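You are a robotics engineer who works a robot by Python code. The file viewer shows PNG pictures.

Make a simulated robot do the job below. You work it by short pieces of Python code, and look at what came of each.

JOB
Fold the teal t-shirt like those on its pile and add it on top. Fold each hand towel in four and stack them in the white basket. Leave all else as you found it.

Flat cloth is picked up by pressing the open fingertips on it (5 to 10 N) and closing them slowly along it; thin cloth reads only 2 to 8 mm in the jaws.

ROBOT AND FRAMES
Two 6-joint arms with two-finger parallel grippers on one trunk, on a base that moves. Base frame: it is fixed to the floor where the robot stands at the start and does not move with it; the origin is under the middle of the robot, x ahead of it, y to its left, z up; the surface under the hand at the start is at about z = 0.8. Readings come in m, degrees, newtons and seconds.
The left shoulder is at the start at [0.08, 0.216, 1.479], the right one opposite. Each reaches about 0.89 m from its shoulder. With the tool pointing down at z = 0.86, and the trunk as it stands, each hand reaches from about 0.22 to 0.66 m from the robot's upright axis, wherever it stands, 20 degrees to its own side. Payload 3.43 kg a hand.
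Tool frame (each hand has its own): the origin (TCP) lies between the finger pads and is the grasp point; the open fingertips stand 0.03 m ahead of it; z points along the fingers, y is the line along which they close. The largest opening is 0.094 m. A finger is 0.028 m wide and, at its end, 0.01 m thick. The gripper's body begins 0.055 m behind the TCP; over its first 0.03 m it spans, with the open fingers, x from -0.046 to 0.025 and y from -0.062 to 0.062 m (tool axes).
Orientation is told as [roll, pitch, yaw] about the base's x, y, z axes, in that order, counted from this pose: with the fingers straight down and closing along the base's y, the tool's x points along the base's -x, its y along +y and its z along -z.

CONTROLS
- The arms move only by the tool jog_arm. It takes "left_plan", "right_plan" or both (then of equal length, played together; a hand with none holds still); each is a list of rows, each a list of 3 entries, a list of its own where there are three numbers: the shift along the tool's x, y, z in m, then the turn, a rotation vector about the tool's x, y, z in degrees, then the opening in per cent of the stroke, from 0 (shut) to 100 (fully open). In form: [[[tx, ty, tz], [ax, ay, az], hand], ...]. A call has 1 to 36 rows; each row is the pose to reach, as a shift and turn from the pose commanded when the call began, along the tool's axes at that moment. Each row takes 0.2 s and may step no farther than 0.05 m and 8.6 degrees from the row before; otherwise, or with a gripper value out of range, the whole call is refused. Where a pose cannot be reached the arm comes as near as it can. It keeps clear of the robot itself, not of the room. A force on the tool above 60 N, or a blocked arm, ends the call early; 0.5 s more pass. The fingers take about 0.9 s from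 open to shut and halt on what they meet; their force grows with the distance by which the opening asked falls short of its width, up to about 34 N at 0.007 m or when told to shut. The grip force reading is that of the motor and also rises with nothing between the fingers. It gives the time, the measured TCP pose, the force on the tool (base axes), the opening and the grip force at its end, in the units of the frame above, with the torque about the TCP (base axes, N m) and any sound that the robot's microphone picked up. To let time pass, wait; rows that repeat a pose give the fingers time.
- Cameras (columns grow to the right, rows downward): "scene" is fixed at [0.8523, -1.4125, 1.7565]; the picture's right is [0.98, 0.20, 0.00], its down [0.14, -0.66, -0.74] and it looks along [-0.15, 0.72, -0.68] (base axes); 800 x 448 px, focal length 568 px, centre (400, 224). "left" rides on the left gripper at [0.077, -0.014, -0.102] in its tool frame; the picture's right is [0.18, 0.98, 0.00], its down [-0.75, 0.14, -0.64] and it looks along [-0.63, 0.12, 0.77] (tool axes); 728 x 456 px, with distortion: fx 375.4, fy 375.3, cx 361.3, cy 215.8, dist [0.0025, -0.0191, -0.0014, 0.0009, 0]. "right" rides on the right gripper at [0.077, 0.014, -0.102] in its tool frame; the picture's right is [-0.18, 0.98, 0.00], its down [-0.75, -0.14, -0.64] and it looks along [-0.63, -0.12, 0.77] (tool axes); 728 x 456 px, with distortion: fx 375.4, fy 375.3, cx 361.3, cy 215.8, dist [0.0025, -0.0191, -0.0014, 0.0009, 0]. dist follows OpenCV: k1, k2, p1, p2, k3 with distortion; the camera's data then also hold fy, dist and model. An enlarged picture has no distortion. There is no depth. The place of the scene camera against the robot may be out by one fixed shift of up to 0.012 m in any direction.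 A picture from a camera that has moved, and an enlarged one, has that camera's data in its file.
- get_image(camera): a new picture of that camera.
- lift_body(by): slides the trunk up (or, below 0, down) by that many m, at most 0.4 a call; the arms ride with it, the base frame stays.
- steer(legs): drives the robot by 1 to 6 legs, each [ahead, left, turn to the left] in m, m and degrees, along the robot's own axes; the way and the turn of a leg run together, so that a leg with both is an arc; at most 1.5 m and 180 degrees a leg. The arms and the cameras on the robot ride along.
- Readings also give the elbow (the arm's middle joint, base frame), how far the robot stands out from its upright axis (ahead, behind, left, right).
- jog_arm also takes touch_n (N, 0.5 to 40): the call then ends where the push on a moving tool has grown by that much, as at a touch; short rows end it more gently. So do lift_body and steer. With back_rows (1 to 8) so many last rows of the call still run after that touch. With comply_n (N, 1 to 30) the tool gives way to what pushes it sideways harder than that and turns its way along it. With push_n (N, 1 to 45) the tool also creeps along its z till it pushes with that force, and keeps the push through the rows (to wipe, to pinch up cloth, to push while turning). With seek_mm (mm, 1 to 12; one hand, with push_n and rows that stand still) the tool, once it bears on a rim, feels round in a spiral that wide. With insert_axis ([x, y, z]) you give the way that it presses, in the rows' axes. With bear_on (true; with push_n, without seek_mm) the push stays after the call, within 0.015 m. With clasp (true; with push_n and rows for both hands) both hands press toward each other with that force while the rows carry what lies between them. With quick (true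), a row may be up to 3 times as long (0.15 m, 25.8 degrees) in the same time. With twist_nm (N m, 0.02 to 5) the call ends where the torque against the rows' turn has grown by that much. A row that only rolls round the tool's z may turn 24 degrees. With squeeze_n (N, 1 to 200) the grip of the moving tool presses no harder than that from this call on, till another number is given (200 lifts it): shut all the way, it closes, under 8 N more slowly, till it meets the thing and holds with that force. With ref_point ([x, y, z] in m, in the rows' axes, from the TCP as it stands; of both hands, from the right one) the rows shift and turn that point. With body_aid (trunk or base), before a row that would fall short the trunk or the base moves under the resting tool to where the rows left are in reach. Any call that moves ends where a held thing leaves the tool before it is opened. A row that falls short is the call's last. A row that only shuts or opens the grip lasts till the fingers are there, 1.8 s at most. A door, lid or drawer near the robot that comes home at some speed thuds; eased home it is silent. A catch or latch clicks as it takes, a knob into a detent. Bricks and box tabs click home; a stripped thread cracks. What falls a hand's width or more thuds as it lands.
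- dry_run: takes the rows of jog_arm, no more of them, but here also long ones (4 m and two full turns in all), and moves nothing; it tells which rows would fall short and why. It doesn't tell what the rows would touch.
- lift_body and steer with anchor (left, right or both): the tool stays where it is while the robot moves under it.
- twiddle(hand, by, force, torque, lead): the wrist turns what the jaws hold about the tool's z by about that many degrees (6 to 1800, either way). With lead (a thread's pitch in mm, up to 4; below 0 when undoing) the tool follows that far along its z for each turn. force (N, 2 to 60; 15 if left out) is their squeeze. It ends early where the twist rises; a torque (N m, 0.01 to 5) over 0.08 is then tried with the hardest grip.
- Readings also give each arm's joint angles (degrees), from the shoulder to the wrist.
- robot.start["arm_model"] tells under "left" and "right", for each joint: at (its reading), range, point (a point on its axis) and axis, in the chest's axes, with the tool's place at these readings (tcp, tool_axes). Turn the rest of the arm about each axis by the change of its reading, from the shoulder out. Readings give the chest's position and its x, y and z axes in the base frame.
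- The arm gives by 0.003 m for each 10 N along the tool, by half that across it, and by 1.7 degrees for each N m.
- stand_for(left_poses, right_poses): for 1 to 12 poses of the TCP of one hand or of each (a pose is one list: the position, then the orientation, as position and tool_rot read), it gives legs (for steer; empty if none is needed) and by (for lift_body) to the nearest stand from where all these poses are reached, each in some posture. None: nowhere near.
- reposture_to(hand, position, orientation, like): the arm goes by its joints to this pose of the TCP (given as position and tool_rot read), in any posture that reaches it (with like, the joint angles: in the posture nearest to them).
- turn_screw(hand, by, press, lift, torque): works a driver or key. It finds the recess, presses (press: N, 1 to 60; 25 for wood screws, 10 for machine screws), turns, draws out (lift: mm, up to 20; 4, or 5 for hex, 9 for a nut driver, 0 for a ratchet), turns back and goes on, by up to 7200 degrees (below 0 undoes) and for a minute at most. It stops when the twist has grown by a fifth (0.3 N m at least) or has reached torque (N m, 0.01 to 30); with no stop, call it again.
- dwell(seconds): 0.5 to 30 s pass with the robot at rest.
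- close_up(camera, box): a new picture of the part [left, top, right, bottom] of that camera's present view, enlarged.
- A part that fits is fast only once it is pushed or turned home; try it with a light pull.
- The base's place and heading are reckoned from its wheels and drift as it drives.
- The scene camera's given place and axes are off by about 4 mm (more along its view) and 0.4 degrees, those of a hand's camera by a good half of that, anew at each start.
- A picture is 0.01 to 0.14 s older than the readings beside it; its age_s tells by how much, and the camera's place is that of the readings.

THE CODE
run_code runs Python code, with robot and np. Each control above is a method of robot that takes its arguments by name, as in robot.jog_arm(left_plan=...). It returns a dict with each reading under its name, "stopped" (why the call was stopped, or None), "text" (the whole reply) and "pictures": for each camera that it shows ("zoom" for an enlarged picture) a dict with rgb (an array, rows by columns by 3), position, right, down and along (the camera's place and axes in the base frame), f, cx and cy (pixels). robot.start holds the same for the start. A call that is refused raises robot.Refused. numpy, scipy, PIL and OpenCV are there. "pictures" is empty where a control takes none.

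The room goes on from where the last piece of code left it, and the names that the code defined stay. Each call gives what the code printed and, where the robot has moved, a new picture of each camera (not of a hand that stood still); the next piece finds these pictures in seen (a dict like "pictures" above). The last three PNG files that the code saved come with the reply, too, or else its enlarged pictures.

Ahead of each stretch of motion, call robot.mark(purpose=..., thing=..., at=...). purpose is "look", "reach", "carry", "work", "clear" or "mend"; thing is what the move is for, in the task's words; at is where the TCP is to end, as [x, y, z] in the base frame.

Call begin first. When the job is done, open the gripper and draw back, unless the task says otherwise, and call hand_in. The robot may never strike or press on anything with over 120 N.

Request:
begin()

```text
The code runs in /workdir/runs/start0.
t: 0.0
left_position: [0.5514, 0.0518, 1.0561]
left_tool_rot: [0.0, 0.0, -0.1]
left_contact_force: [0.0, 0.0, 0.0]
left_moment: [0.0, 0.0, 0.0]
left_opening: 0.0941
left_grasp_force: 0.0
left_joint angles: [-19.2, 26.1, 0.0, 87.2, 0.0, -113.3, 19.1]
left_elbow: [0.262, 0.152, 1.17]
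right_position: [0.4478, -0.3143, 1.0132]
right_tool_rot: [0.0, 0.1, 0.0]
right_contact_force: [0.0, 0.0, 0.0]
right_moment: [0.0, 0.0, 0.0]
right_opening: 0.0941
right_grasp_force: 0.1
right_joint angles: [15.0, 6.2, 0.0, 107.9, 0.0, -114.1, -15.0]
right_elbow: [0.153, -0.235, 1.123]
trunk travel left (down, up): [-0.81, 0.03]
robot x, y, heading: [-0.0023, 0.0011, -0.2]
stands out: [0.6, 0.33, 0.3, 0.38]
chest position: [0.0003, -0.0001, 1.4789]
chest axes: [[1.0, 0.0, -0.0002], [0.0, 1.0, 0.0001], [0.0002, -0.0001, 1.0]]
at 0 s; pictures: scene, right, left
```

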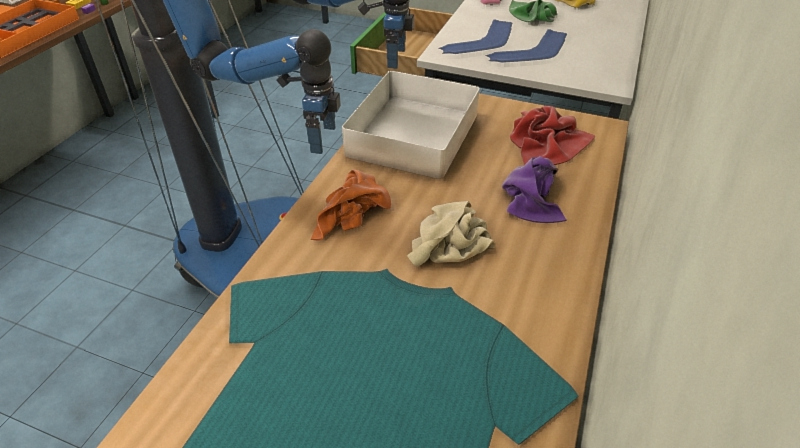

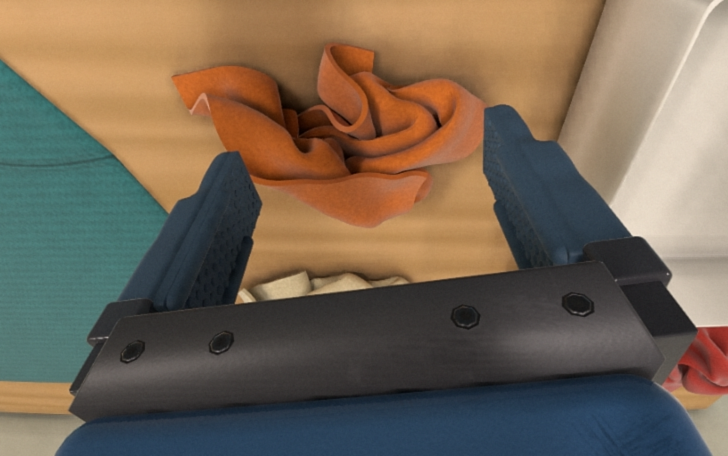

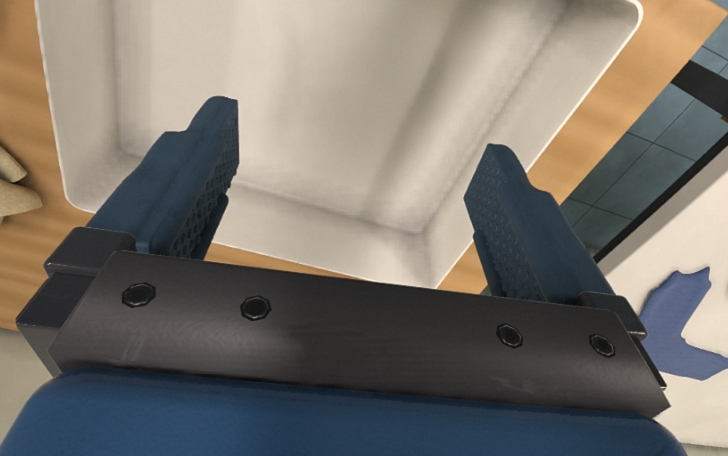

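```python
import json
s=robot.start
print(s.keys())
for k,v in s.items():
    if k not in('pictures','text'): print(k,v)
for c,p in s['pictures'].items():
    print(c,{k:(v if k!='rgb' else v.shape) for k,v in p.items()})
r=robot.close_up(camera='scene',box=[280,60,660,290])
print(r['text'])
import os; print(os.getcwd(), os.listdir('.'))
```

```text
dict_keys(['stopped', 'text', 't', 'left_position', 'left_tool_rot', 'left_contact_force', 'left_moment', 'left_opening', 'left_grasp_force', 'left_joint angles', 'left_elbow', 'right_position', 'right_tool_rot', 'right_contact_force', 'right_moment', 'right_opening', 'right_grasp_force', 'right_joint angles', 'right_elbow', 'trunk travel left (down, up)', 'robot x, y, heading', 'stands out', 'chest position', 'chest axes', 'pictures', 'arm_model'])
stopped None
t 0.0
left_position [0.5514, 0.0518, 1.0561]
left_tool_rot [0.0, 0.0, -0.1]
left_contact_force [0.0, 0.0, 0.0]
left_moment [0.0, 0.0, 0.0]
left_opening 0.0941
left_grasp_force 0.0
left_joint angles [-19.2, 26.1, 0.0, 87.2, 0.0, -113.3, 19.1]
left_elbow [0.262, 0.152, 1.17]
right_position [0.4478, -0.3143, 1.0132]
right_tool_rot [0.0, 0.1, 0.0]
right_contact_force [0.0, 0.0, 0.0]
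right_moment [0.0, 0.0, 0.0]
right_opening 0.0941
right_grasp_force 0.1
right_joint angles [15.0, 6.2, 0.0, 107.9, 0.0, -114.1, -15.0]
right_elbow [0.153, -0.235, 1.123]
trunk travel left (down, up) [-0.81, 0.03]
robot x, y, heading [-0.0023, 0.0011, -0.2]
stands out [0.6, 0.33, 0.3, 0.38]
chest position [0.0003, -0.0001, 1.4789]
chest axes [[1.0, 0.0, -0.0002], [0.0, 1.0, 0.0001], [0.0002, -0.0001, 1.0]]
arm_model {'left': {'at': [-19.16, 26.07, 0.0, 87.22, -0.01, -113.3, 19.1], 'range': [[-107.0, 107.0], [-66.0, 124.0], [0.0, 0.0], [2.0, 147.0], [-164.0, 164.0], [-115.0, 115.0], [-172.0, 172.0]], 'point': [[0.0796, 0.2157, 0.1021], [0.0797, 0.2157, 0.0002], [0.1248, 0.2, -0.0974], [0.2616, 0.1525, -0.309], [0.3636, 0.117, -0.3028], [0.5509, 0.0519, -0.2174], [0.5509, 0.052, -0.2874]], 'axis': [[-0.0002, 0.0001, 1.0], [-0.3283, -0.9446, 0.0], [0.0, 0.0, 0.0], [-0.3283, -0.9446, 0.0], [-0.8675, 0.3015, -0.3957], [-0.3282, -0.9446, -0.0001], [-0.0002, -0.0001, 1.0]], 'slides': [False, False, False, False, False, False, False], 'tcp': [0.5509, 0.052, -0.4224], 'tool_axes': [[-1.0, 0.0011, -0.0002], [0.0011, 1.0, 0.0001], [0.0002, 0.0001, -1.0]]}, 'right': {'at': [15.0, 6.18, 0.0, 107.9, -0.02, -114.14, -15.04], 'range': [[-107.0, 107.0], [-66.0, 124.0], [0.0, 0.0], [2.0, 147.0], [-164.0, 164.0], [-115.0, 115.0], [-172.0, 172.0]], 'point': [[0.0796, -0.2155, 0.1021], [0.0797, -0.2155, 0.0002], [0.091, -0.2186, -0.1079], [0.153, -0.2352, -0.3561], [0.2572, -0.2631, -0.3484], [0.4476, -0.3142, -0.2603], [0.4475, -0.3142, -0.3303]], 'axis': [[0.0002, -0.0001, -1.0], [-0.2589, -0.9659, 0.0], [0.0, 0.0, 0.0], [-0.2589, -0.9659, 0.0], [0.8818, -0.2363, 0.4082], [-0.2591, -0.9659, 0.0004], [-0.001, -0.0001, -1.0]], 'slides': [False, False, False, False, False, False, False], 'tcp':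 [0.4474, -0.3142, -0.4653], 'tool_axes': [[-1.0, -0.0005, 0.001], [-0.0005, 1.0, -0.0001], [-0.001, -0.0001, -1.0]]}}
scene {'position': array([ 0.8523, -1.4125,  1.7565]), 'right': array([0.9793, 0.2025, 0.    ]), 'down': array([ 0.1368, -0.6617, -0.7372]), 'along': array([-0.1493,  0.7219, -0.6757]), 'f': 568.2, 'cx': 400.0, 'cy': 224.0, 'age_s': 0.042, 'rgb': (448, 800, 3)}
right {'position': array([ 0.3719, -0.3004,  1.1153]), 'right': array([ 0.1847,  0.9828, -0.    ]), 'down': array([ 0.7535, -0.1417,  0.642 ]), 'along': array([ 0.631 , -0.1186, -0.7667]), 'f': 375.4, 'cx': 361.3, 'cy': 215.8, 'fy': 375.3, 'dist': array([ 0.0025, -0.0191, -0.0014,  0.0009,  0.    ]), 'model': 'radial', 'age_s': 0.018, 'rgb': (456, 728, 3)}
left {'position': array([0.4754, 0.0376, 1.158 ]), 'right': array([-1.821e-01,  9.833e-01, -1.000e-04]), 'down': array([0.7532, 0.1395, 0.6428]), 'along': array([ 0.632 ,  0.117 , -0.7661]), 'f': 375.4, 'cx': 361.3, 'cy': 215.8, 'fy': 375.3, 'dist': array([ 0.0025, -0.0191, -0.0014,  0.0009,  0.    ]), 'model': 'radial', 'age_s': 0.037, 'rgb': (456, 728, 3)}
1.95 times; it has an f, cx and cy of its own
/workdir/runs/start0 ['now.json', '.link', '.new', '.mark', '.shown', 'printed.txt', 'pics']
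at 0 s; pictures: 002_zoom.png
```

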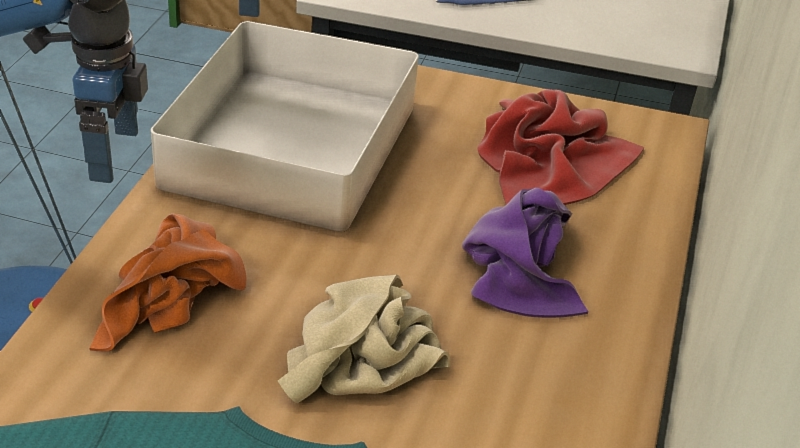

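```python
import cv2
from PIL import Image
from scipy.spatial.transform import Rotation as Rot
def proj(p,P):
    P=np.asarray(P,float); d=P-p['position']
    z=d@p['along']; x=(d@p['right'])/z; y=(d@p['down'])/z
    if p.get('dist') is not None:
        k1,k2,p1,p2,k3=p['dist']; r2=x*x+y*y
        rad=1+k1*r2+k2*r2*r2+k3*r2**3
        bad=r2>2.2
        x,y=x*rad+2*p1*x*y+p2*(r2+2*x*x), y*rad+p1*(r2+2*y*y)+2*p2*x*y
        z=np.where(bad,-1,z)
    u=p['f']*x+p['cx']; v=p.get('fy',p['f'])*y+p['cy']
    u=np.where(z>0,u,-1e4)
    return np.stack([u,v],-1)
def ray(p,u,v):
    x=(u-p['cx'])/p['f']; y=(v-p['cy'])/p.get('fy',p['f'])
    if p.get('dist') is not None:
        K=np.array([[p['f'],0,p['cx']],[0,p.get('fy',p['f']),p['cy']],[0,0,1]])
        x,y=cv2.undistortPoints(np.array([[[u,v]]],float),K,np.array(p['dist'],float))[0,0]
    d=p['along']+x*p['right']+y*p['down']
    return d/np.linalg.norm(d)
def hit(p,u,v,z=0.8):
    d=ray(p,u,v); return p['position']+d*(z-p['position'][2])/d[2]
def tri(obs):
    A=np.zeros((3,3));b=np.zeros(3)
    for p,u,v in obs:
        d=ray(p,u,v);M=np.eye(3)-np.outer(d,d);A+=M;b+=M@p['position']
    X=np.linalg.solve(A,b)
    return X,[float(np.linalg.norm(np.cross(X-p['position'],ray(p,u,v)))) for p,u,v in obs]
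def top(p,xr,yr,z=0.8,ppm=800,name=None,grid=0.1):
    # picture: up = +x, left = +y
    H=int((xr[1]-xr[0])*ppm);W=int((yr[1]-yr[0])*ppm)
    X=xr[1]-np.arange(H)/ppm; Y=yr[1]-np.arange(W)/ppm
    XX,YY=np.meshgrid(X,Y,indexing='ij')
    uv=proj(p,np.stack([XX,YY,np.full_like(XX,z)],-1)).astype(np.float32)
    im=cv2.remap(np.ascontiguousarray(p['rgb']),uv[...,0],uv[...,1],cv2.INTER_CUBIC)
    if grid:
        ov=im.copy()
        for x in np.arange(np.ceil(xr[0]/grid)*grid,xr[1],grid):
            r=int(round((xr[1]-x)*ppm)); cv2.line(ov,(0,r),(W,r),(255,255,255),1)
        for y in np.arange(np.ceil(yr[0]/grid)*grid,yr[1],grid):
            c=int(round((yr[1]-y)*ppm)); cv2.line(ov,(c,0),(c,H),(255,255,255),1)
        im=cv2.addWeighted(ov,0.35,im,0.65,0)
        for x in np.arange(np.ceil(xr[0]/grid)*grid,xr[1],grid):
            r=int(round((xr[1]-x)*ppm)); cv2.putText(im,'%.2f'%x,(2,r-2),0,0.4,(255,255,0),1)
        for y in np.arange(np.ceil(yr[0]/grid)*grid,yr[1],grid):
            c=int(round((yr[1]-y)*ppm)); cv2.putText(im,'%.2f'%y,(c+2,12),0,0.4,(255,255,0),1)
    if name: Image.fromarray(im).save(name)
    return im
S0=s['pictures']
top(S0['scene'],(0.2,1.2),(-1.1,0.5),name='top.png')
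top(S0['right'],(0.2,1.2),(-1.1,0.5),name='topr.png');
```

```text
at 0 s; pictures: top.png, topr.png
```

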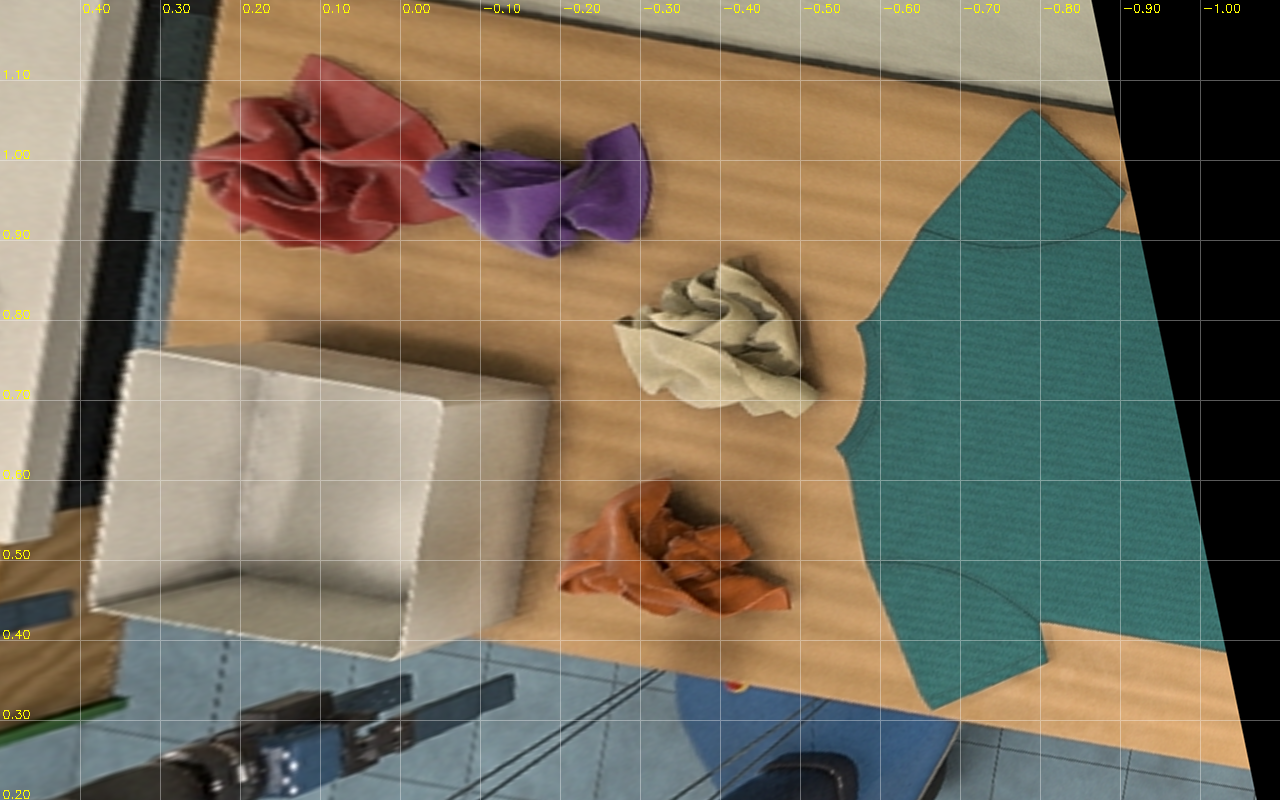

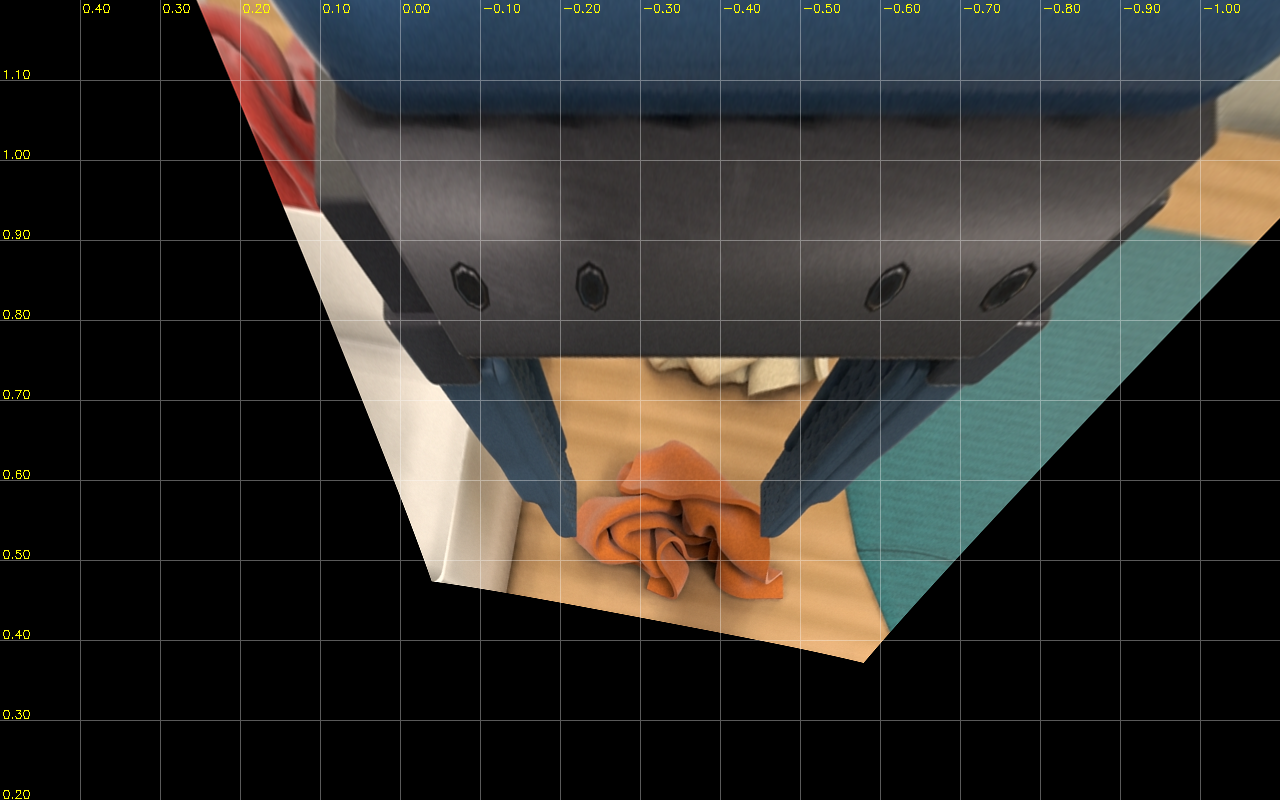

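```python
def zoom(cam,box,name=None):
    r=robot.close_up(camera=cam,box=[int(b) for b in box]); p=r['pictures']['zoom']
    if name: Image.fromarray(p['rgb']).save(name)
    return p
z1=zoom('scene',[400,0,660,130],'z1.png')
z2=zoom('scene',[60,20,380,330],'z2.png')
z3=zoom('scene',[480,90,640,235],'z3.png')
```

```text
at 0 s; pictures: z1.png, z2.png, z3.png
```

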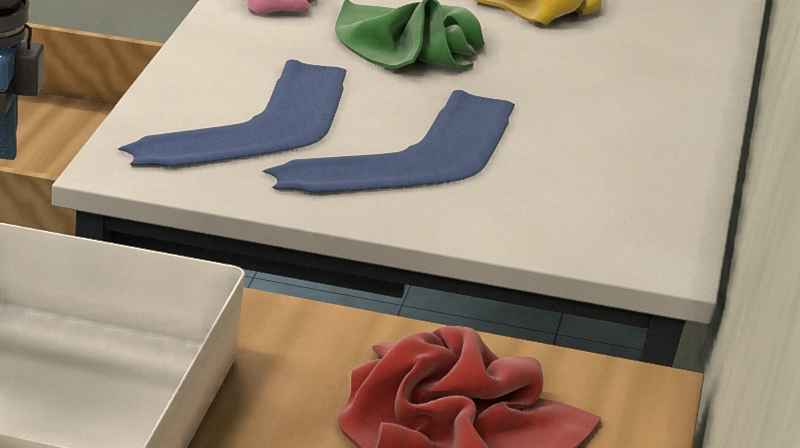

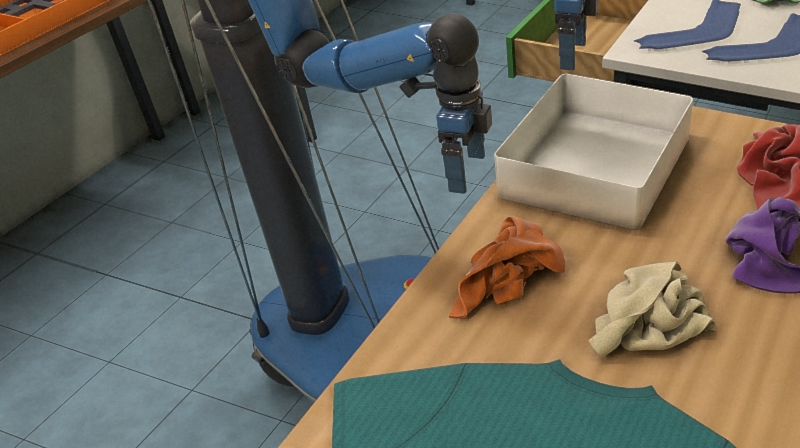

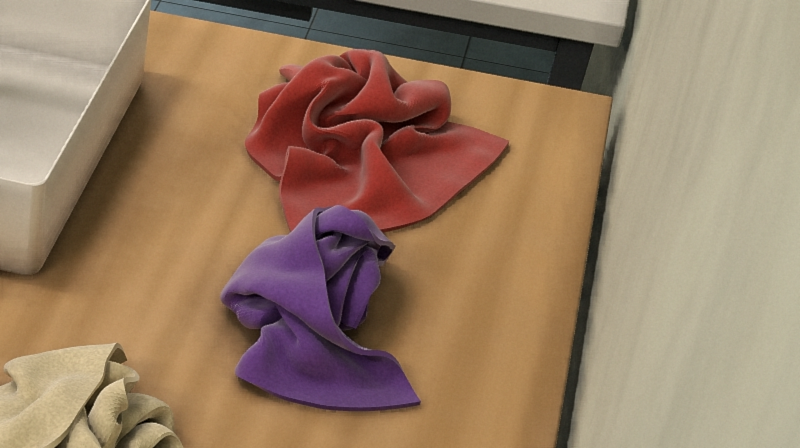

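```python
sc=S0['scene']
im=sc['rgb'].astype(float)
# table mask: wood
r_,g_,b_=im[...,0],im[...,1],im[...,2]
wood=(r_>140)&(r_-b_>55)&(g_>95)
pts=[]
for v in list(range(205,440,10)):
    us=np.where(wood[v,60:330])[0]
    if len(us): pts.append(hit(sc,us[0]+60-0.5,v))
pts=np.array(pts); c=np.polyfit(pts[:,1],pts[:,0],1); print('near',c,np.degrees(np.arctan(c[0])), np.round(pts[:,0]-np.polyval(c,pts[:,1]),3))
pf=[]
for v in list(range(130,380,10)):
    us=np.where(wood[v,540:660])[0]
    if len(us): pf.append(hit(sc,us[-1]+540+0.5,v))
pf=np.array(pf); c2=np.polyfit(pf[:,1],pf[:,0],1); print('far',c2,np.degrees(np.arctan(c2[0])))
for z in (0.1,0.15,0.2,0.25): print(z,'col',hit(sc,220,240,z).round(3),'stay',hit(sc,182,250,z).round(3),'estop',hit(sc,284,216,z).round(3))
for nm,uv in dict(green=(535,12),sock=(480,45),yellow=(578,3),pink=(490,2),gl=(510,10),gr=(557,12)).items(): print(nm,hit(sc,*uv).round(3))

AM=s['arm_model']
def fk(hand,q,full=False):
    m=AM[hand]; R=np.eye(3); t=np.zeros(3); P=[]
    for i in range(7):
        a=np.array(m['axis'][i]); p=np.array(m['point'][i])
        P.append(R@p+t)
        if i==2: continue
        Ri=Rot.from_rotvec(a/np.linalg.norm(a)*np.radians(q[i]-m['at'][i])).as_matrix()
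        t=R@(p-Ri@p)+t; R=R@Ri
    T=R@np.array(m['tool_axes']).T; pos=R@np.array(m['tcp'])+t
    return (pos,T,np.array(P)) if full else (pos,T)
from scipy.optimize import least_squares
IDX=[0,1,3,4,5,6]
def ik(hand,pos,T,q0=None):
    m=AM[hand]; q0=np.array(m['at'] if q0 is None else q0,float)
    lo=np.array([m['range'][i][0] for i in IDX])+1;hi=np.array([m['range'][i][1] for i in IDX])-1
    def f(x):
        q=np.zeros(7);q[IDX]=x;p,R=fk(hand,q)
        return np.r_[(p-pos)*1000,Rot.from_matrix(R@T.T).as_rotvec()*200]
    r=least_squares(f,np.clip(q0[IDX],lo+.01,hi-.01),bounds=(lo,hi),max_nfev=60)
    q=np.zeros(7);q[IDX]=r.x
    return q,np.linalg.norm(r.fun)
R0=np.diag([-1.,1,-1])
def Rrpy(rpy): return Rot.from_euler('xyz',rpy,degrees=True).as_matrix()@R0
def rpy(T): return Rot.from_matrix(T@R0.T).as_euler('xyz',degrees=True)
# reach with tool pitched outward, for several chest heights
for tilt in (0,15,30,45):
  for cz in (1.5,1.4,1.3,1.2,1.1):
    ok=[]
    for x in np.arange(0.2,1.0,0.02):
        q,e=ik('left',np.array([x,0.216,0.83-cz]),Rrpy([0,-tilt,0]))
        if e<1: ok.append(x)
    print(tilt,cz,np.round([min(ok),max(ok)],2) if ok else None)
```

```text
near [0.17121369 0.42079235] 9.715617680068439 [ 0.002 -0.002  0.001  0.001 -0.001 -0.001 -0.    -0.     0.     0.001
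 -0.001 -0.001 -0.001 -0.    -0.     0.     0.     0.001  0.001 -0.001
 -0.    -0.     0.     0.   ]
far [0.16539611 1.20183241] 9.391477578570623
0.1 col [-0.232  0.108  0.1  ] stay [-0.359  0.021  0.1  ] estop [-0.022  0.305  0.1  ]
0.15 col [-0.199  0.062  0.15 ] stay [-0.322 -0.022  0.15 ] estop [0.004 0.253 0.15 ]
0.2 col [-0.166  0.016  0.2  ] stay [-0.286 -0.066  0.2  ] estop [0.031 0.201 0.2  ]
0.25 col [-0.133 -0.03   0.25 ] stay [-0.249 -0.109  0.25 ] estop [0.057 0.15  0.25 ]
green [0.929 1.015 0.8  ]
sock [0.735 0.656 0.8  ]
yellow [1.109 1.152 0.8  ]
pink [0.735 1.086 0.8  ]
gl [0.825 1.015 0.8  ]
gr [1.02  1.034 0.8  ]
0 1.5 [0.2  0.58]
0 1.4 [0.2  0.64]
0 1.3 [0.2 0.7]
0 1.2 [0.64 0.74]
0 1.1 [0.72 0.76]
15 1.5 [0.2  0.62]
15 1.4 [0.2 0.7]
15 1.3 [0.2  0.76]
15 1.2 [0.52 0.78]
15 1.1 [0.68 0.8 ]
30 1.5 [0.2  0.64]
30 1.4 [0.2  0.74]
30 1.3 [0.2 0.8]
30 1.2 [0.38 0.82]
30 1.1 [0.56 0.86]
45 1.5 [0.2  0.66]
45 1.4 [0.2  0.76]
45 1.3 [0.2  0.82]
45 1.2 [0.38 0.86]
45 1.1 [0.48 0.88]
at 0 s; pictures: none, as the robot has not moved
```

```python
from scipy.spatial.transform import Slerp
from scipy.interpolate import PchipInterpolator
TH=-9.6
def Rz(a): return Rot.from_euler('z',a,degrees=True).as_matrix()
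RT=Rz(TH); OT=np.array([0.4208,0,0])
def B(u,v=None,z=None):
    P=np.asarray(u,float) if v is None else np.array([u,v,z],float)
    return P@RT.T+OT
def T_(P): return (np.asarray(P,float)-OT)@RT
def ori(yaw=0,tilt=0,roll=0,az=None):
    # table frame: spin 'yaw' about vertical, then lean the fingers by 'tilt' toward azimuth az (default = yaw)
    az=yaw if az is None else az
    lean=Rot.from_rotvec(Rz(az)@np.array([0,-1,0])*np.radians(tilt)).as_matrix()
    return RT@lean@Rz(yaw)@Rot.from_euler('x',roll,degrees=True).as_matrix()@R0
ST=dict(s); GR={'left':100.,'right':100.}
def upd(r):
    for k,v in r.items():
        if k!='pictures': ST[k]=v
    return r
def pose(h): return np.array(ST[h+'_position']),Rrpy(ST[h+'_tool_rot'])
def status():
    print('t',ST['t'],'stopped',ST['stopped'],'base',ST['robot x, y, heading'],T_([*ST['robot x, y, heading'][:2],0])[:2].round(3),'chest z',ST['chest position'][2])
    for h in('left','right'):
        p,R=pose(h)
        print(h,'uvz',T_(p).round(4),'rpy',rpy(RT.T@R).round(1),'F',ST[h+'_contact_force'],'open',ST[h+'_opening'],'gf',ST[h+'_grasp_force'],'q',ST[h+'_joint angles'])
def topT(p,ur,vr,z=0.8,ppm=1000,name=None,grid=0.1,pts=None):
    q=dict(p); q['position']=T_(p['position'])
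    for k in('right','down','along'): q[k]=np.asarray(p[k])@RT
    im=top(q,ur,vr,z,ppm,None,grid)
    if pts is not None:
        for P in pts: cv2.circle(im,(int((vr[1]-P[1])*ppm),int((ur[1]-P[0])*ppm)),4,(255,0,0),1)
    if name: Image.fromarray(im).save(name)
    return im
def hitT(p,u,v,z=0.8): return T_(hit(p,u,v,z))
def path(ways,step=0.04,rstep=7.0,nmin=1,ease=True):
    """ways: {hand:[(uvz or None,R or None,grip or None),...]} same count per hand -> absolute rows"""
    K={}
    for h,w in ways.items():
        p,R=pose(h); P=[p];Rs=[R];G=[GR[h]]
        for a in w:
            a=list(a)+[None]*(3-len(a))
            P.append(P[-1] if a[0] is None else B(a[0])); Rs.append(Rs[-1] if a[1] is None else a[1]); G.append(G[-1] if a[2] is None else a[2])
        K[h]=(np.array(P),Rot.from_matrix(np.array(Rs)),np.array(G,float))
    n=len(next(iter(K.values()))[0]); seg=np.full(n-1,0.3)
    for P,Rs,G in K.values():
        seg=np.maximum(seg,np.linalg.norm(np.diff(P,axis=0),axis=1)/step)
        seg=np.maximum(seg,np.degrees((Rs[1:]*Rs[:-1].inv()).magnitude())/rstep)
    t=np.r_[0,np.cumsum(seg)]
    N=max(nmin,int(np.ceil(t[-1]))+(1 if ease else 0))
    while True:
        x=np.arange(N+1)/N
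        if ease and N>2:
            vel=np.ones(N);vel[0]=.5;vel[-1]=.45; x=np.r_[0,np.cumsum(vel)]/vel.sum()
        tt=np.clip(x*t[-1],0,t[-1]); out={}; ok=True
        for h,(P,Rs,G) in K.items():
            pp=PchipInterpolator(t,P,axis=0)(tt) if n>2 else P[0]+np.outer(tt/t[-1],P[1]-P[0])
            rr=Slerp(t,Rs)(tt); gg=np.interp(tt,t,G)
            if np.linalg.norm(np.diff(pp,axis=0),axis=1).max()>0.0485 or np.degrees((rr[1:]*rr[:-1].inv()).magnitude()).max()>8.4: ok=False
            out[h]=[(pp[i],rr[i].as_matrix(),gg[i]) for i in range(1,N+1)]
        if ok: return out
        N+=1
def rel(h,rows):
    p,R=pose(h)
    return [[(R.T@(P-p)).round(5).tolist(),np.degrees(Rot.from_matrix(R.T@Q).as_rotvec()).round(3).tolist(),float(np.clip(round(g,1),0,100))] for P,Q,g in rows]
def play(out,**kw):
    N=len(next(iter(out.values()))); nc=int(np.ceil(N/36)); r=None
    for idx in np.array_split(np.arange(N),nc):
        a={h+'_plan':rel(h,[rows[i] for i in idx]) for h,rows in out.items()}
        r=upd(robot.jog_arm(**a,**kw))
        for h,rows in out.items(): GR[h]=rows[idx[-1]][2]
        if r['stopped']: print('STOP:',r['stopped']); break
    return r
def dry(out):
    N=len(next(iter(out.values()))); idx=np.unique(np.linspace(0,N-1,min(N,36)).round().astype(int))
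    return robot.dry_run(**{h+'_plan':rel(h,[rows[i] for i in idx]) for h,rows in out.items()})['text']
def move(step=0.04,rstep=7.0,nmin=1,kw={},**ways): return play(path(ways,step,rstep,nmin),**kw)
def mark(purpose,thing,at): robot.mark(purpose=purpose,thing=thing,at=B(at).round(3).tolist())
def drive_leg(u,v,head=0):
    x,y,h=ST['robot x, y, heading']; tgt=B(u,v,0); dth=TH+head-h
    d=Rz(-h)@(tgt-np.array([x,y,0]))
    a=np.radians(dth)
    if abs(a)>1e-4:
        M=np.array([[np.sin(a),-(1-np.cos(a))],[1-np.cos(a),np.sin(a)]])/a
        d=np.linalg.solve(M,d[:2])
    return [round(float(d[0]),4),round(float(d[1]),4),round(float(dth),2)]
status()
topT(sc,(-0.1,0.85),(-1.1,0.45),ppm=800,name='top.png')
out=path(dict(left=[(T_([0.47,0.20,1.12]),Rrpy([0,-15,0]))],right=[(T_([0.47,-0.33,1.14]),Rrpy([0,-18,-35]))]))
print(len(out['left']),dry(out))
print(drive_leg(-0.36,-0.9))
```

```text
t 0.0 stopped None base [-0.0023, 0.0011, -0.2] [-0.417 -0.069] chest z 1.4789
left uvz [0.1201 0.0729 1.0561] rpy [0.  0.  9.5] F [0.0, 0.0, 0.0] open 0.0941 gf 0.0 q [-19.2, 26.1, 0.0, 87.2, 0.0, -113.3, 19.1]
right uvz [ 0.079  -0.3054  1.0132] rpy [-0.   0.1  9.6] F [0.0, 0.0, 0.0] open 0.0941 gf 0.1 q [15.0, 6.2, 0.0, 107.9, 0.0, -114.1, -15.0]
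7 left hand would fall short: row 2, 3, 4, 5, 6, 7 (row 2: joint 5 at its end (1 is at the shoulder); short by 0.01 m and 1.0 degrees; no clear posture reaches the last pose from here; it does with the base -0.071 m ahead and 0.071 to the left; it does with the tool turned by [10.0, -11.0, 3.0] degrees about the base axes; with body_aid the robot looks for a place from which the rows are in reach)
right hand would fall short: row 3, 4, 5, 6, 7 (row 3: joint 5 at its end (1 is at the shoulder); short by 0.013 m and 3.0 degrees; no clear posture reaches the last pose from here; it does with the base -0.071 m ahead and 0.071 to the left; it does with the tool turned by [12.0, -8.0, 5.0] degrees about the base axes; with body_aid the robot looks for a place from which the rows are in reach)
[-0.0109, -0.8334, -9.4]
at 0 s; pictures: scene, top.png
```

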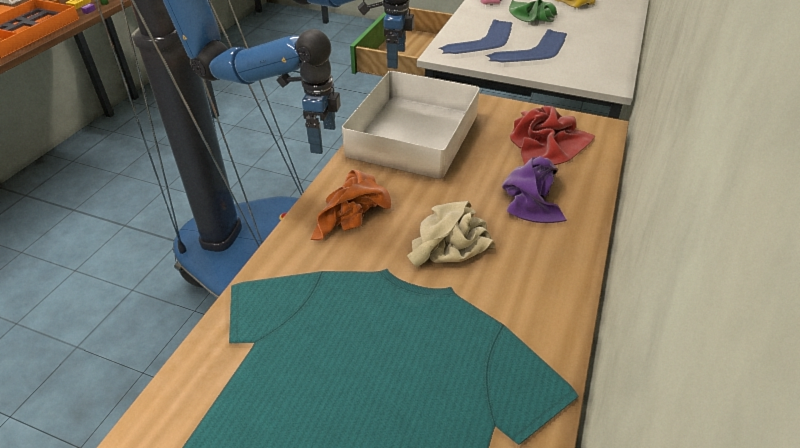

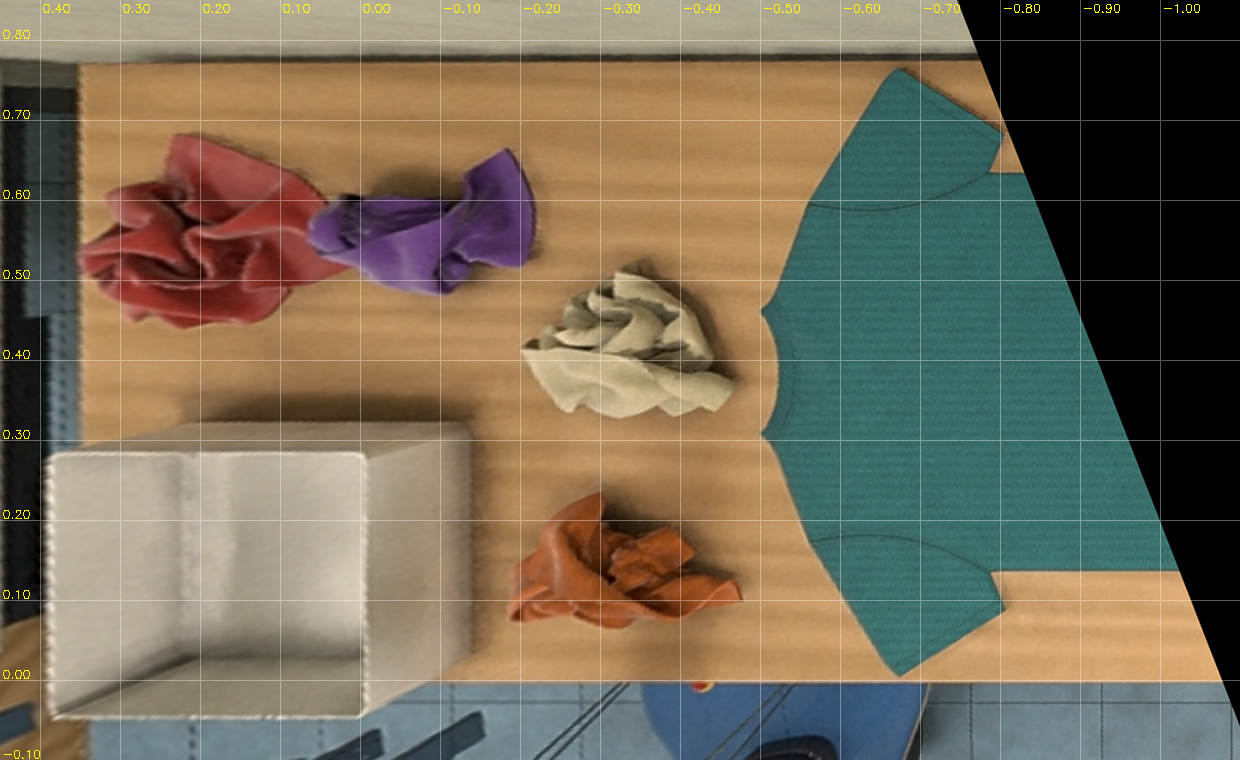

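```python
def chest():
    return np.array(ST['chest position']),np.array(ST['chest axes']).T
def fkB(h,q):
    c,A=chest(); p,R=fk(h,q); return c+A@p,A@R
p,R=fkB('right',[45,25,0,104,0,-112,0]); print(p,rpy(R))
out=path(dict(right=[(T_(p),R)]))
d=dry(out); print(d)
if 'short' not in d or 'no row' in d.lower():
    mark('look','pile of t-shirts',T_(p))
    play(out)
    leg=drive_leg(-0.38,-0.60); print(leg)
    r=upd(robot.steer(legs=[leg])); print(r['text']); status()
```

```text
[ 0.44530147 -0.58110264  1.14124952] [-1.20931004e-04 -1.69935913e+01 -4.50037048e+01]
every row is in reach
[-0.0062, -0.5324, -9.4]
t: 6.3
left_position: [0.505, -0.575, 1.0561]
left_tool_rot: [-0.1, 0.0, -9.5]
left_contact_force: [-1.9, -1.3, 1.3]
left_moment: [0.21, -0.37, 0.01]
left_opening: 0.0941
left_grasp_force: 0.1
left_joint angles: [-19.1, 26.1, 0.0, 87.2, 0.0, -113.3, 19.1]
left_elbow: [0.236, -0.43, 1.17]
right_position: [0.2966, -1.1823, 1.1421]
right_tool_rot: [-0.2, -16.9, -54.1]
right_contact_force: [1.0, -0.9, 0.3]
right_moment: [0.32, 0.19, 0.07]
right_opening: 0.0941
right_grasp_force: 0.1
right_joint angles: [45.0, 25.1, 0.0, 103.9, 0.0, -112.2, -0.3]
right_elbow: [0.105, -0.916, 1.167]
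trunk travel left (down, up): [-0.81, 0.03]
robot x, y, heading: [-0.0489, -0.5403, -9.5]
stands out: [0.6, 0.34, 0.33, 0.64]
chest position: [-0.0471, -0.5355, 1.4789]
chest axes: [[0.9865, -0.1638, -0.0003], [0.1638, 0.9865, -0.0015], [0.0005, 0.0014, 1.0]]
t 6.3 stopped None base [-0.0489, -0.5403, -9.5] [-0.373 -0.611] chest z 1.4789
left uvz [ 0.1789 -0.5529  1.0561] rpy [-0.1  0.   0.1] F [-1.9, -1.3, 1.3] open 0.0941 gf 0.1 q [-19.1, 26.1, 0.0, 87.2, 0.0, -113.3, 19.1]
right uvz [ 0.0747 -1.1865  1.1421] rpy [ -0.2 -16.9 -44.5] F [1.0, -0.9, 0.3] open 0.0941 gf 0.1 q [45.0, 25.1, 0.0, 103.9, 0.0, -112.2, -0.3]
at 6 s; pictures: scene, right, left
```

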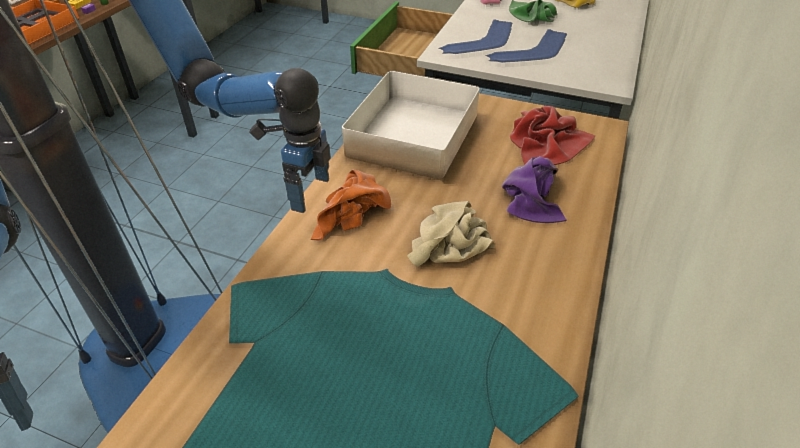

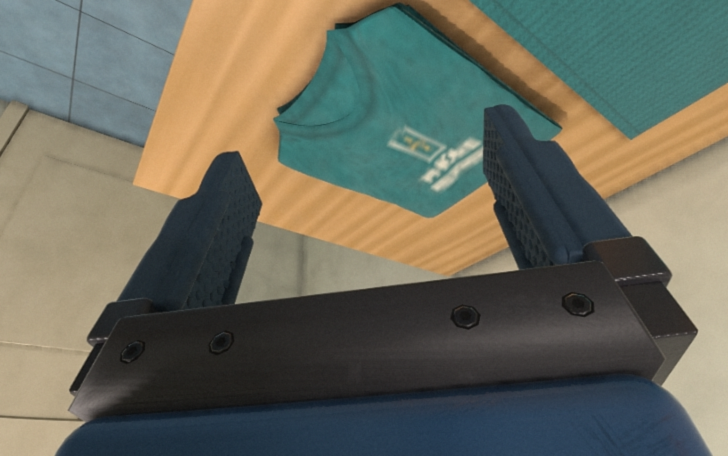

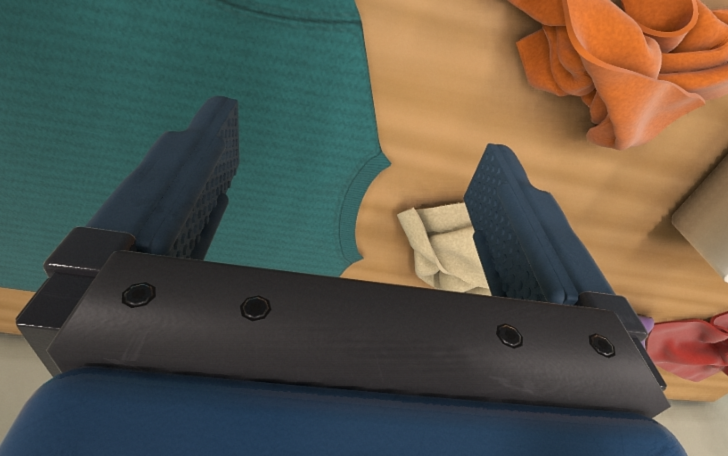

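```python
P1={k:dict(v) for k,v in seen.items()}
zr=zoom('right',[250,0,610,230])
Image.fromarray(zr['rgb'][::-1,::-1]).save('z1.png')
topT(P1['right'],(-0.1,0.85),(-1.95,-1.0),z=0.8,ppm=900,name='top.png')
topT(P1['left'],(0.1,0.85),(-1.0,-0.1),z=0.8,ppm=900,name='topl.png');
```

```text
at 6 s; pictures: z1.png, top.png, topl.png
```

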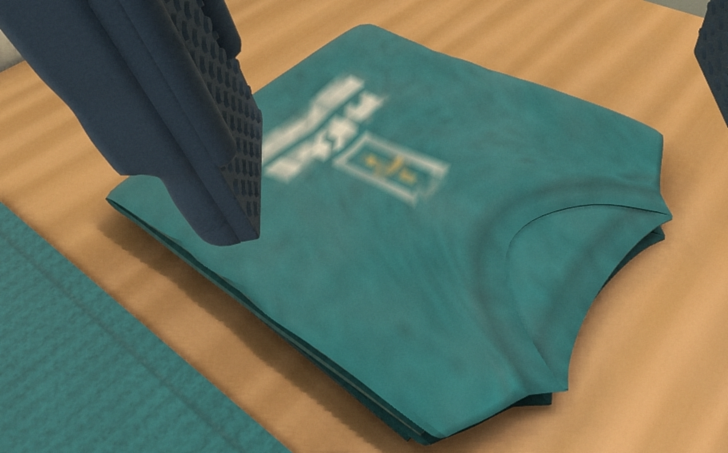

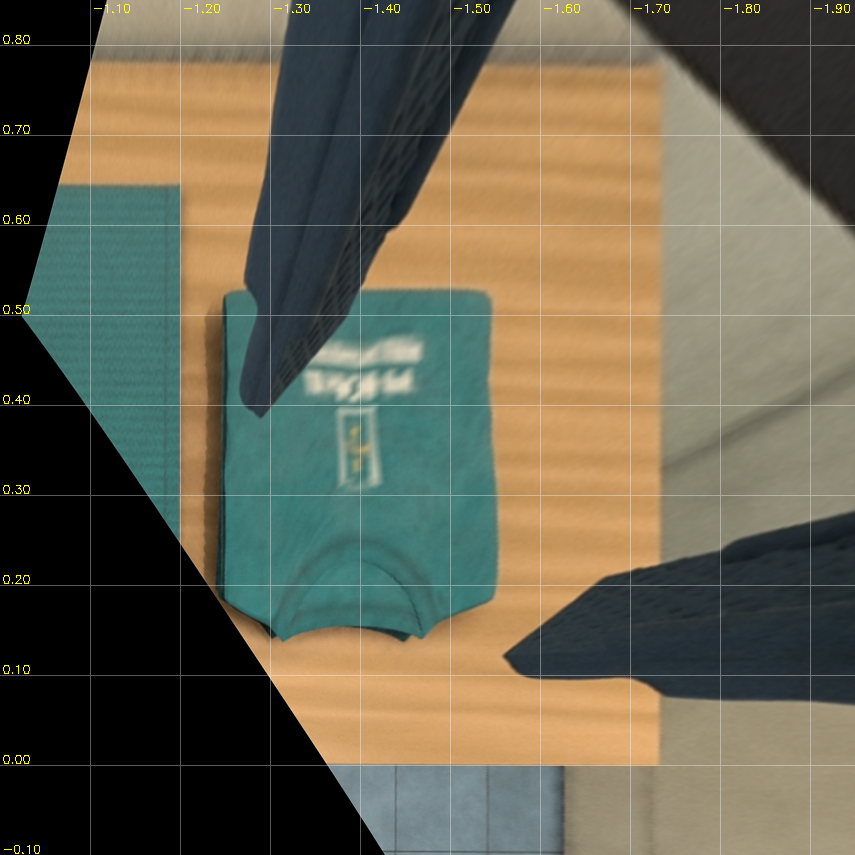

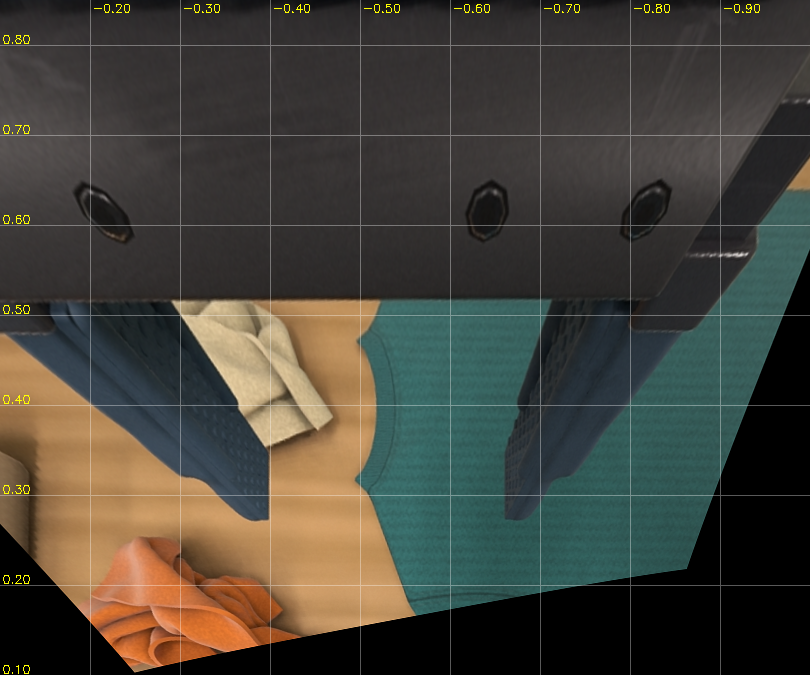

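```python
za=zoom('scene',[0,0,330,448],'z1.png')
a=cv2.resize(S0['scene']['rgb'][0:330,100:360],None,fx=3,fy=3,interpolation=cv2.INTER_CUBIC)
b=cv2.resize(P1['scene']['rgb'][0:448,0:300],None,fx=2.2,fy=2.2,interpolation=cv2.INTER_CUBIC)
Image.fromarray(a).save('a.png');Image.fromarray(b).save('b.png')
print(robot.stand_for(left_poses=[[*B(0.73,-0.68,0.83),*rpy(ori(0,15))]],right_poses=[[*B(0.62,-1.18,0.83),*rpy(ori(0,15))]])['text'])
```

```text
legs: None
by: None
at 6 s; pictures: scene, z1.png, a.png, b.png
```

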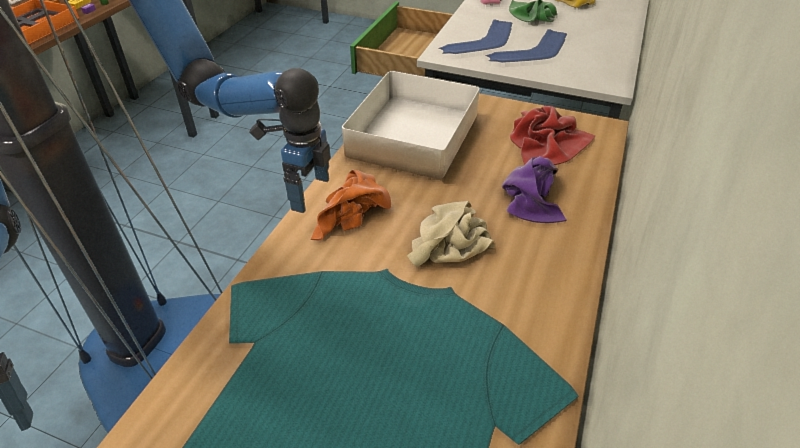

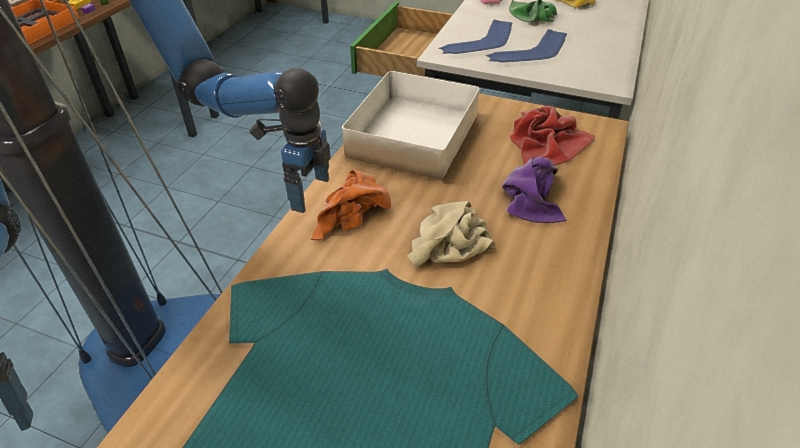

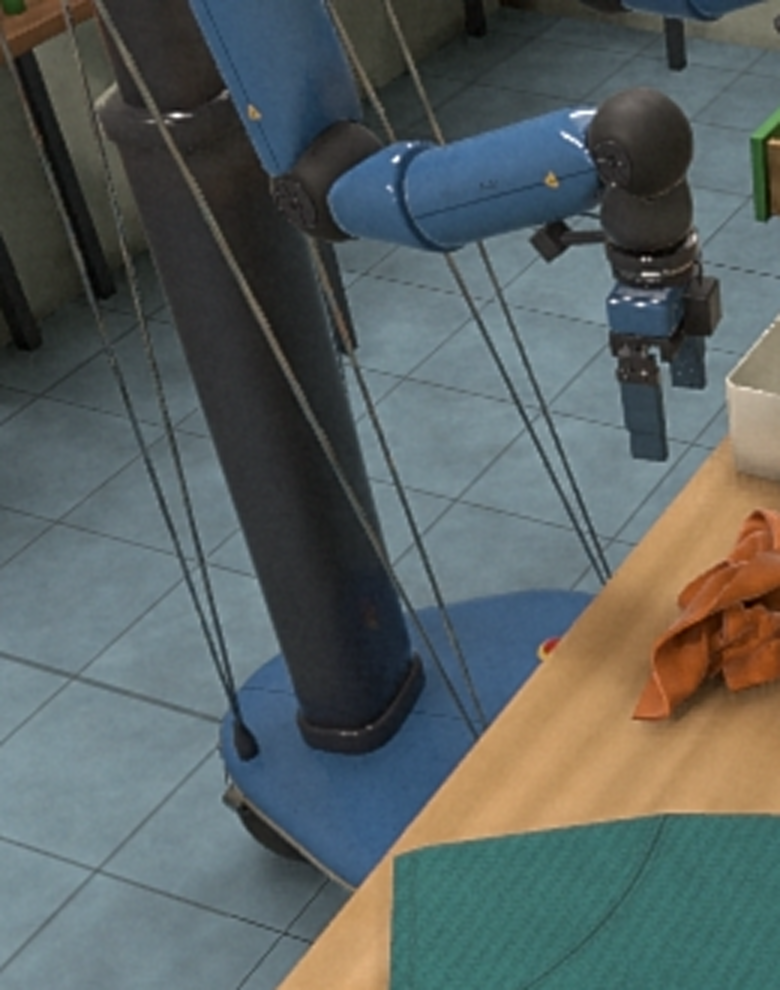

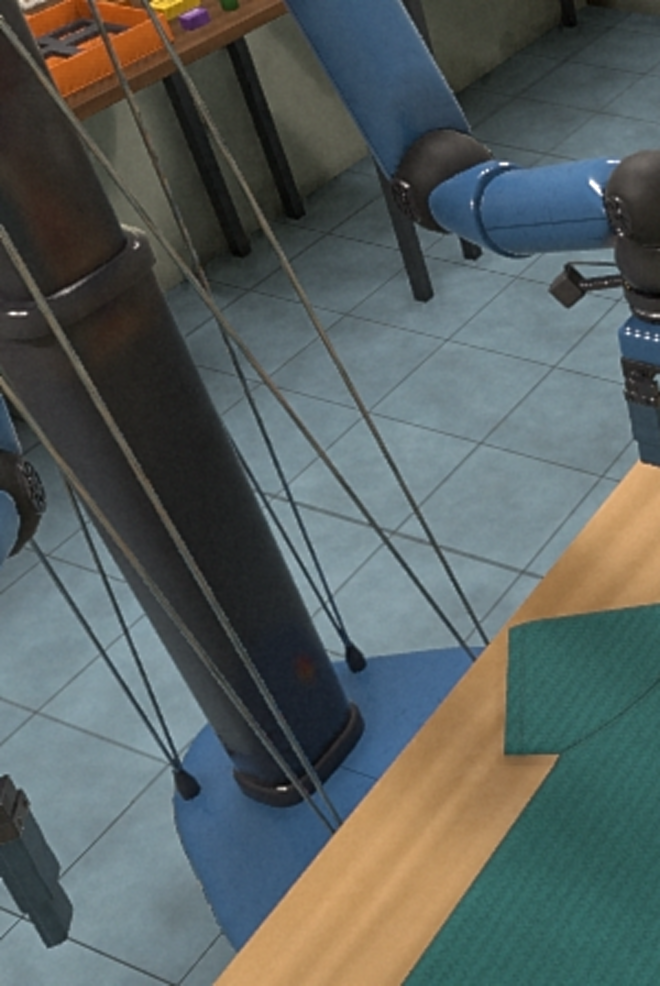

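```python
def inrobot(p,xyh):
    q=dict(p);R=Rz(xyh[2]);q['position']=(p['position']-np.array([xyh[0],xyh[1],0]))@R
    for k in('right','down','along'): q[k]=p[k]@R
    return q
ca=inrobot(sc,s['robot x, y, heading']); cb=inrobot(sc,ST['robot x, y, heading'])
A=lambda u,v:((u+.5)/3-.5+100,(v+.5)/3-.5); Bb=lambda u,v:((u+.5)/2.2-.5,(v+.5)/2.2-.5)
print('rear right foot',tri([(ca,*A(247,750)),(cb,*Bb(187,788))]))
def line(a1,a2,b1,b2):
    n1=np.cross(ray(ca,*A(*a1)),ray(ca,*A(*a2)));n2=np.cross(ray(cb,*Bb(*b1)),ray(cb,*Bb(*b2)))
    return [np.linalg.solve(np.array([n1,n2,[0,0,1]]),[n1@ca['position'],n2@cb['position'],z]).round(3) for z in(0.2,0.7,0.8,1.3)]
print('FR A',line((160,122),(478,738),(0,378),(333,828)))
print('FR B',line((315,245),(485,728),(0,228),(340,822)))
print('FL C',line((330,10),(603,585),(0,22),(474,658)))
print('FL D',line((388,0),(610,578),(143,0),(488,645)))
print('col',tri([(ca,*A(340,750)),(cb,*Bb(280,805))]), tri([(ca,*A(420,660)),(cb,*Bb(358,706))]))
for u in (0.5,0.55,0.6,0.65,0.7):
    r=robot.stand_for(left_poses=[[*B(u,-0.68,0.83),*rpy(ori(0,15))]]); print(u,r['text'].replace('\n',' '))
```

```text
rear right foot (array([-0.24210683, -0.11711977,  0.26149365]), [0.0025431869609937757, 0.0025431869609935267])
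FR A [array([ 0.152, -0.164,  0.2  ]), array([ 0.027, -0.152,  0.7  ]), array([ 0.002, -0.149,  0.8  ]), array([-0.124, -0.137,  1.3  ])]
FR B [array([ 0.141, -0.167,  0.2  ]), array([ 0.075, -0.141,  0.7  ]), array([ 0.062, -0.136,  0.8  ]), array([-0.005, -0.111,  1.3  ])]
FL C [array([0.214, 0.119, 0.2  ]), array([0.119, 0.056, 0.7  ]), array([0.1  , 0.043, 0.8  ]), array([ 0.005, -0.02 ,  1.3  ])]
FL D [array([0.219, 0.108, 0.2  ]), array([0.116, 0.111, 0.7  ]), array([0.095, 0.112, 0.8  ]), array([-0.008,  0.115,  1.3  ])]
col (array([-0.1363564 , -0.07540603,  0.23212271]), [0.008069261767453009, 0.008069261767452918]) (array([-0.10436502,  0.08449115,  0.26342705]), [0.006941289637583356, 0.0069412896375832525])
0.5 legs: [[0.225, -0.225, 0.0]] by: -0.3
0.55 legs: [[0.225, -0.15, 0.0], [0.0, 0.0, -15.0]] by: -0.3
0.6 legs: [[0.225, -0.075, 0.0], [0.0, 0.0, -30.0]] by: -0.3
0.65 legs: [[0.225, -0.075, 0.0], [0.0, 0.0, -30.0]] by: -0.4
0.7 legs: [[0.225, 0.0, 0.0], [0.0, 0.0, -90.0]] by: -0.4
at 6 s; pictures: scene
```

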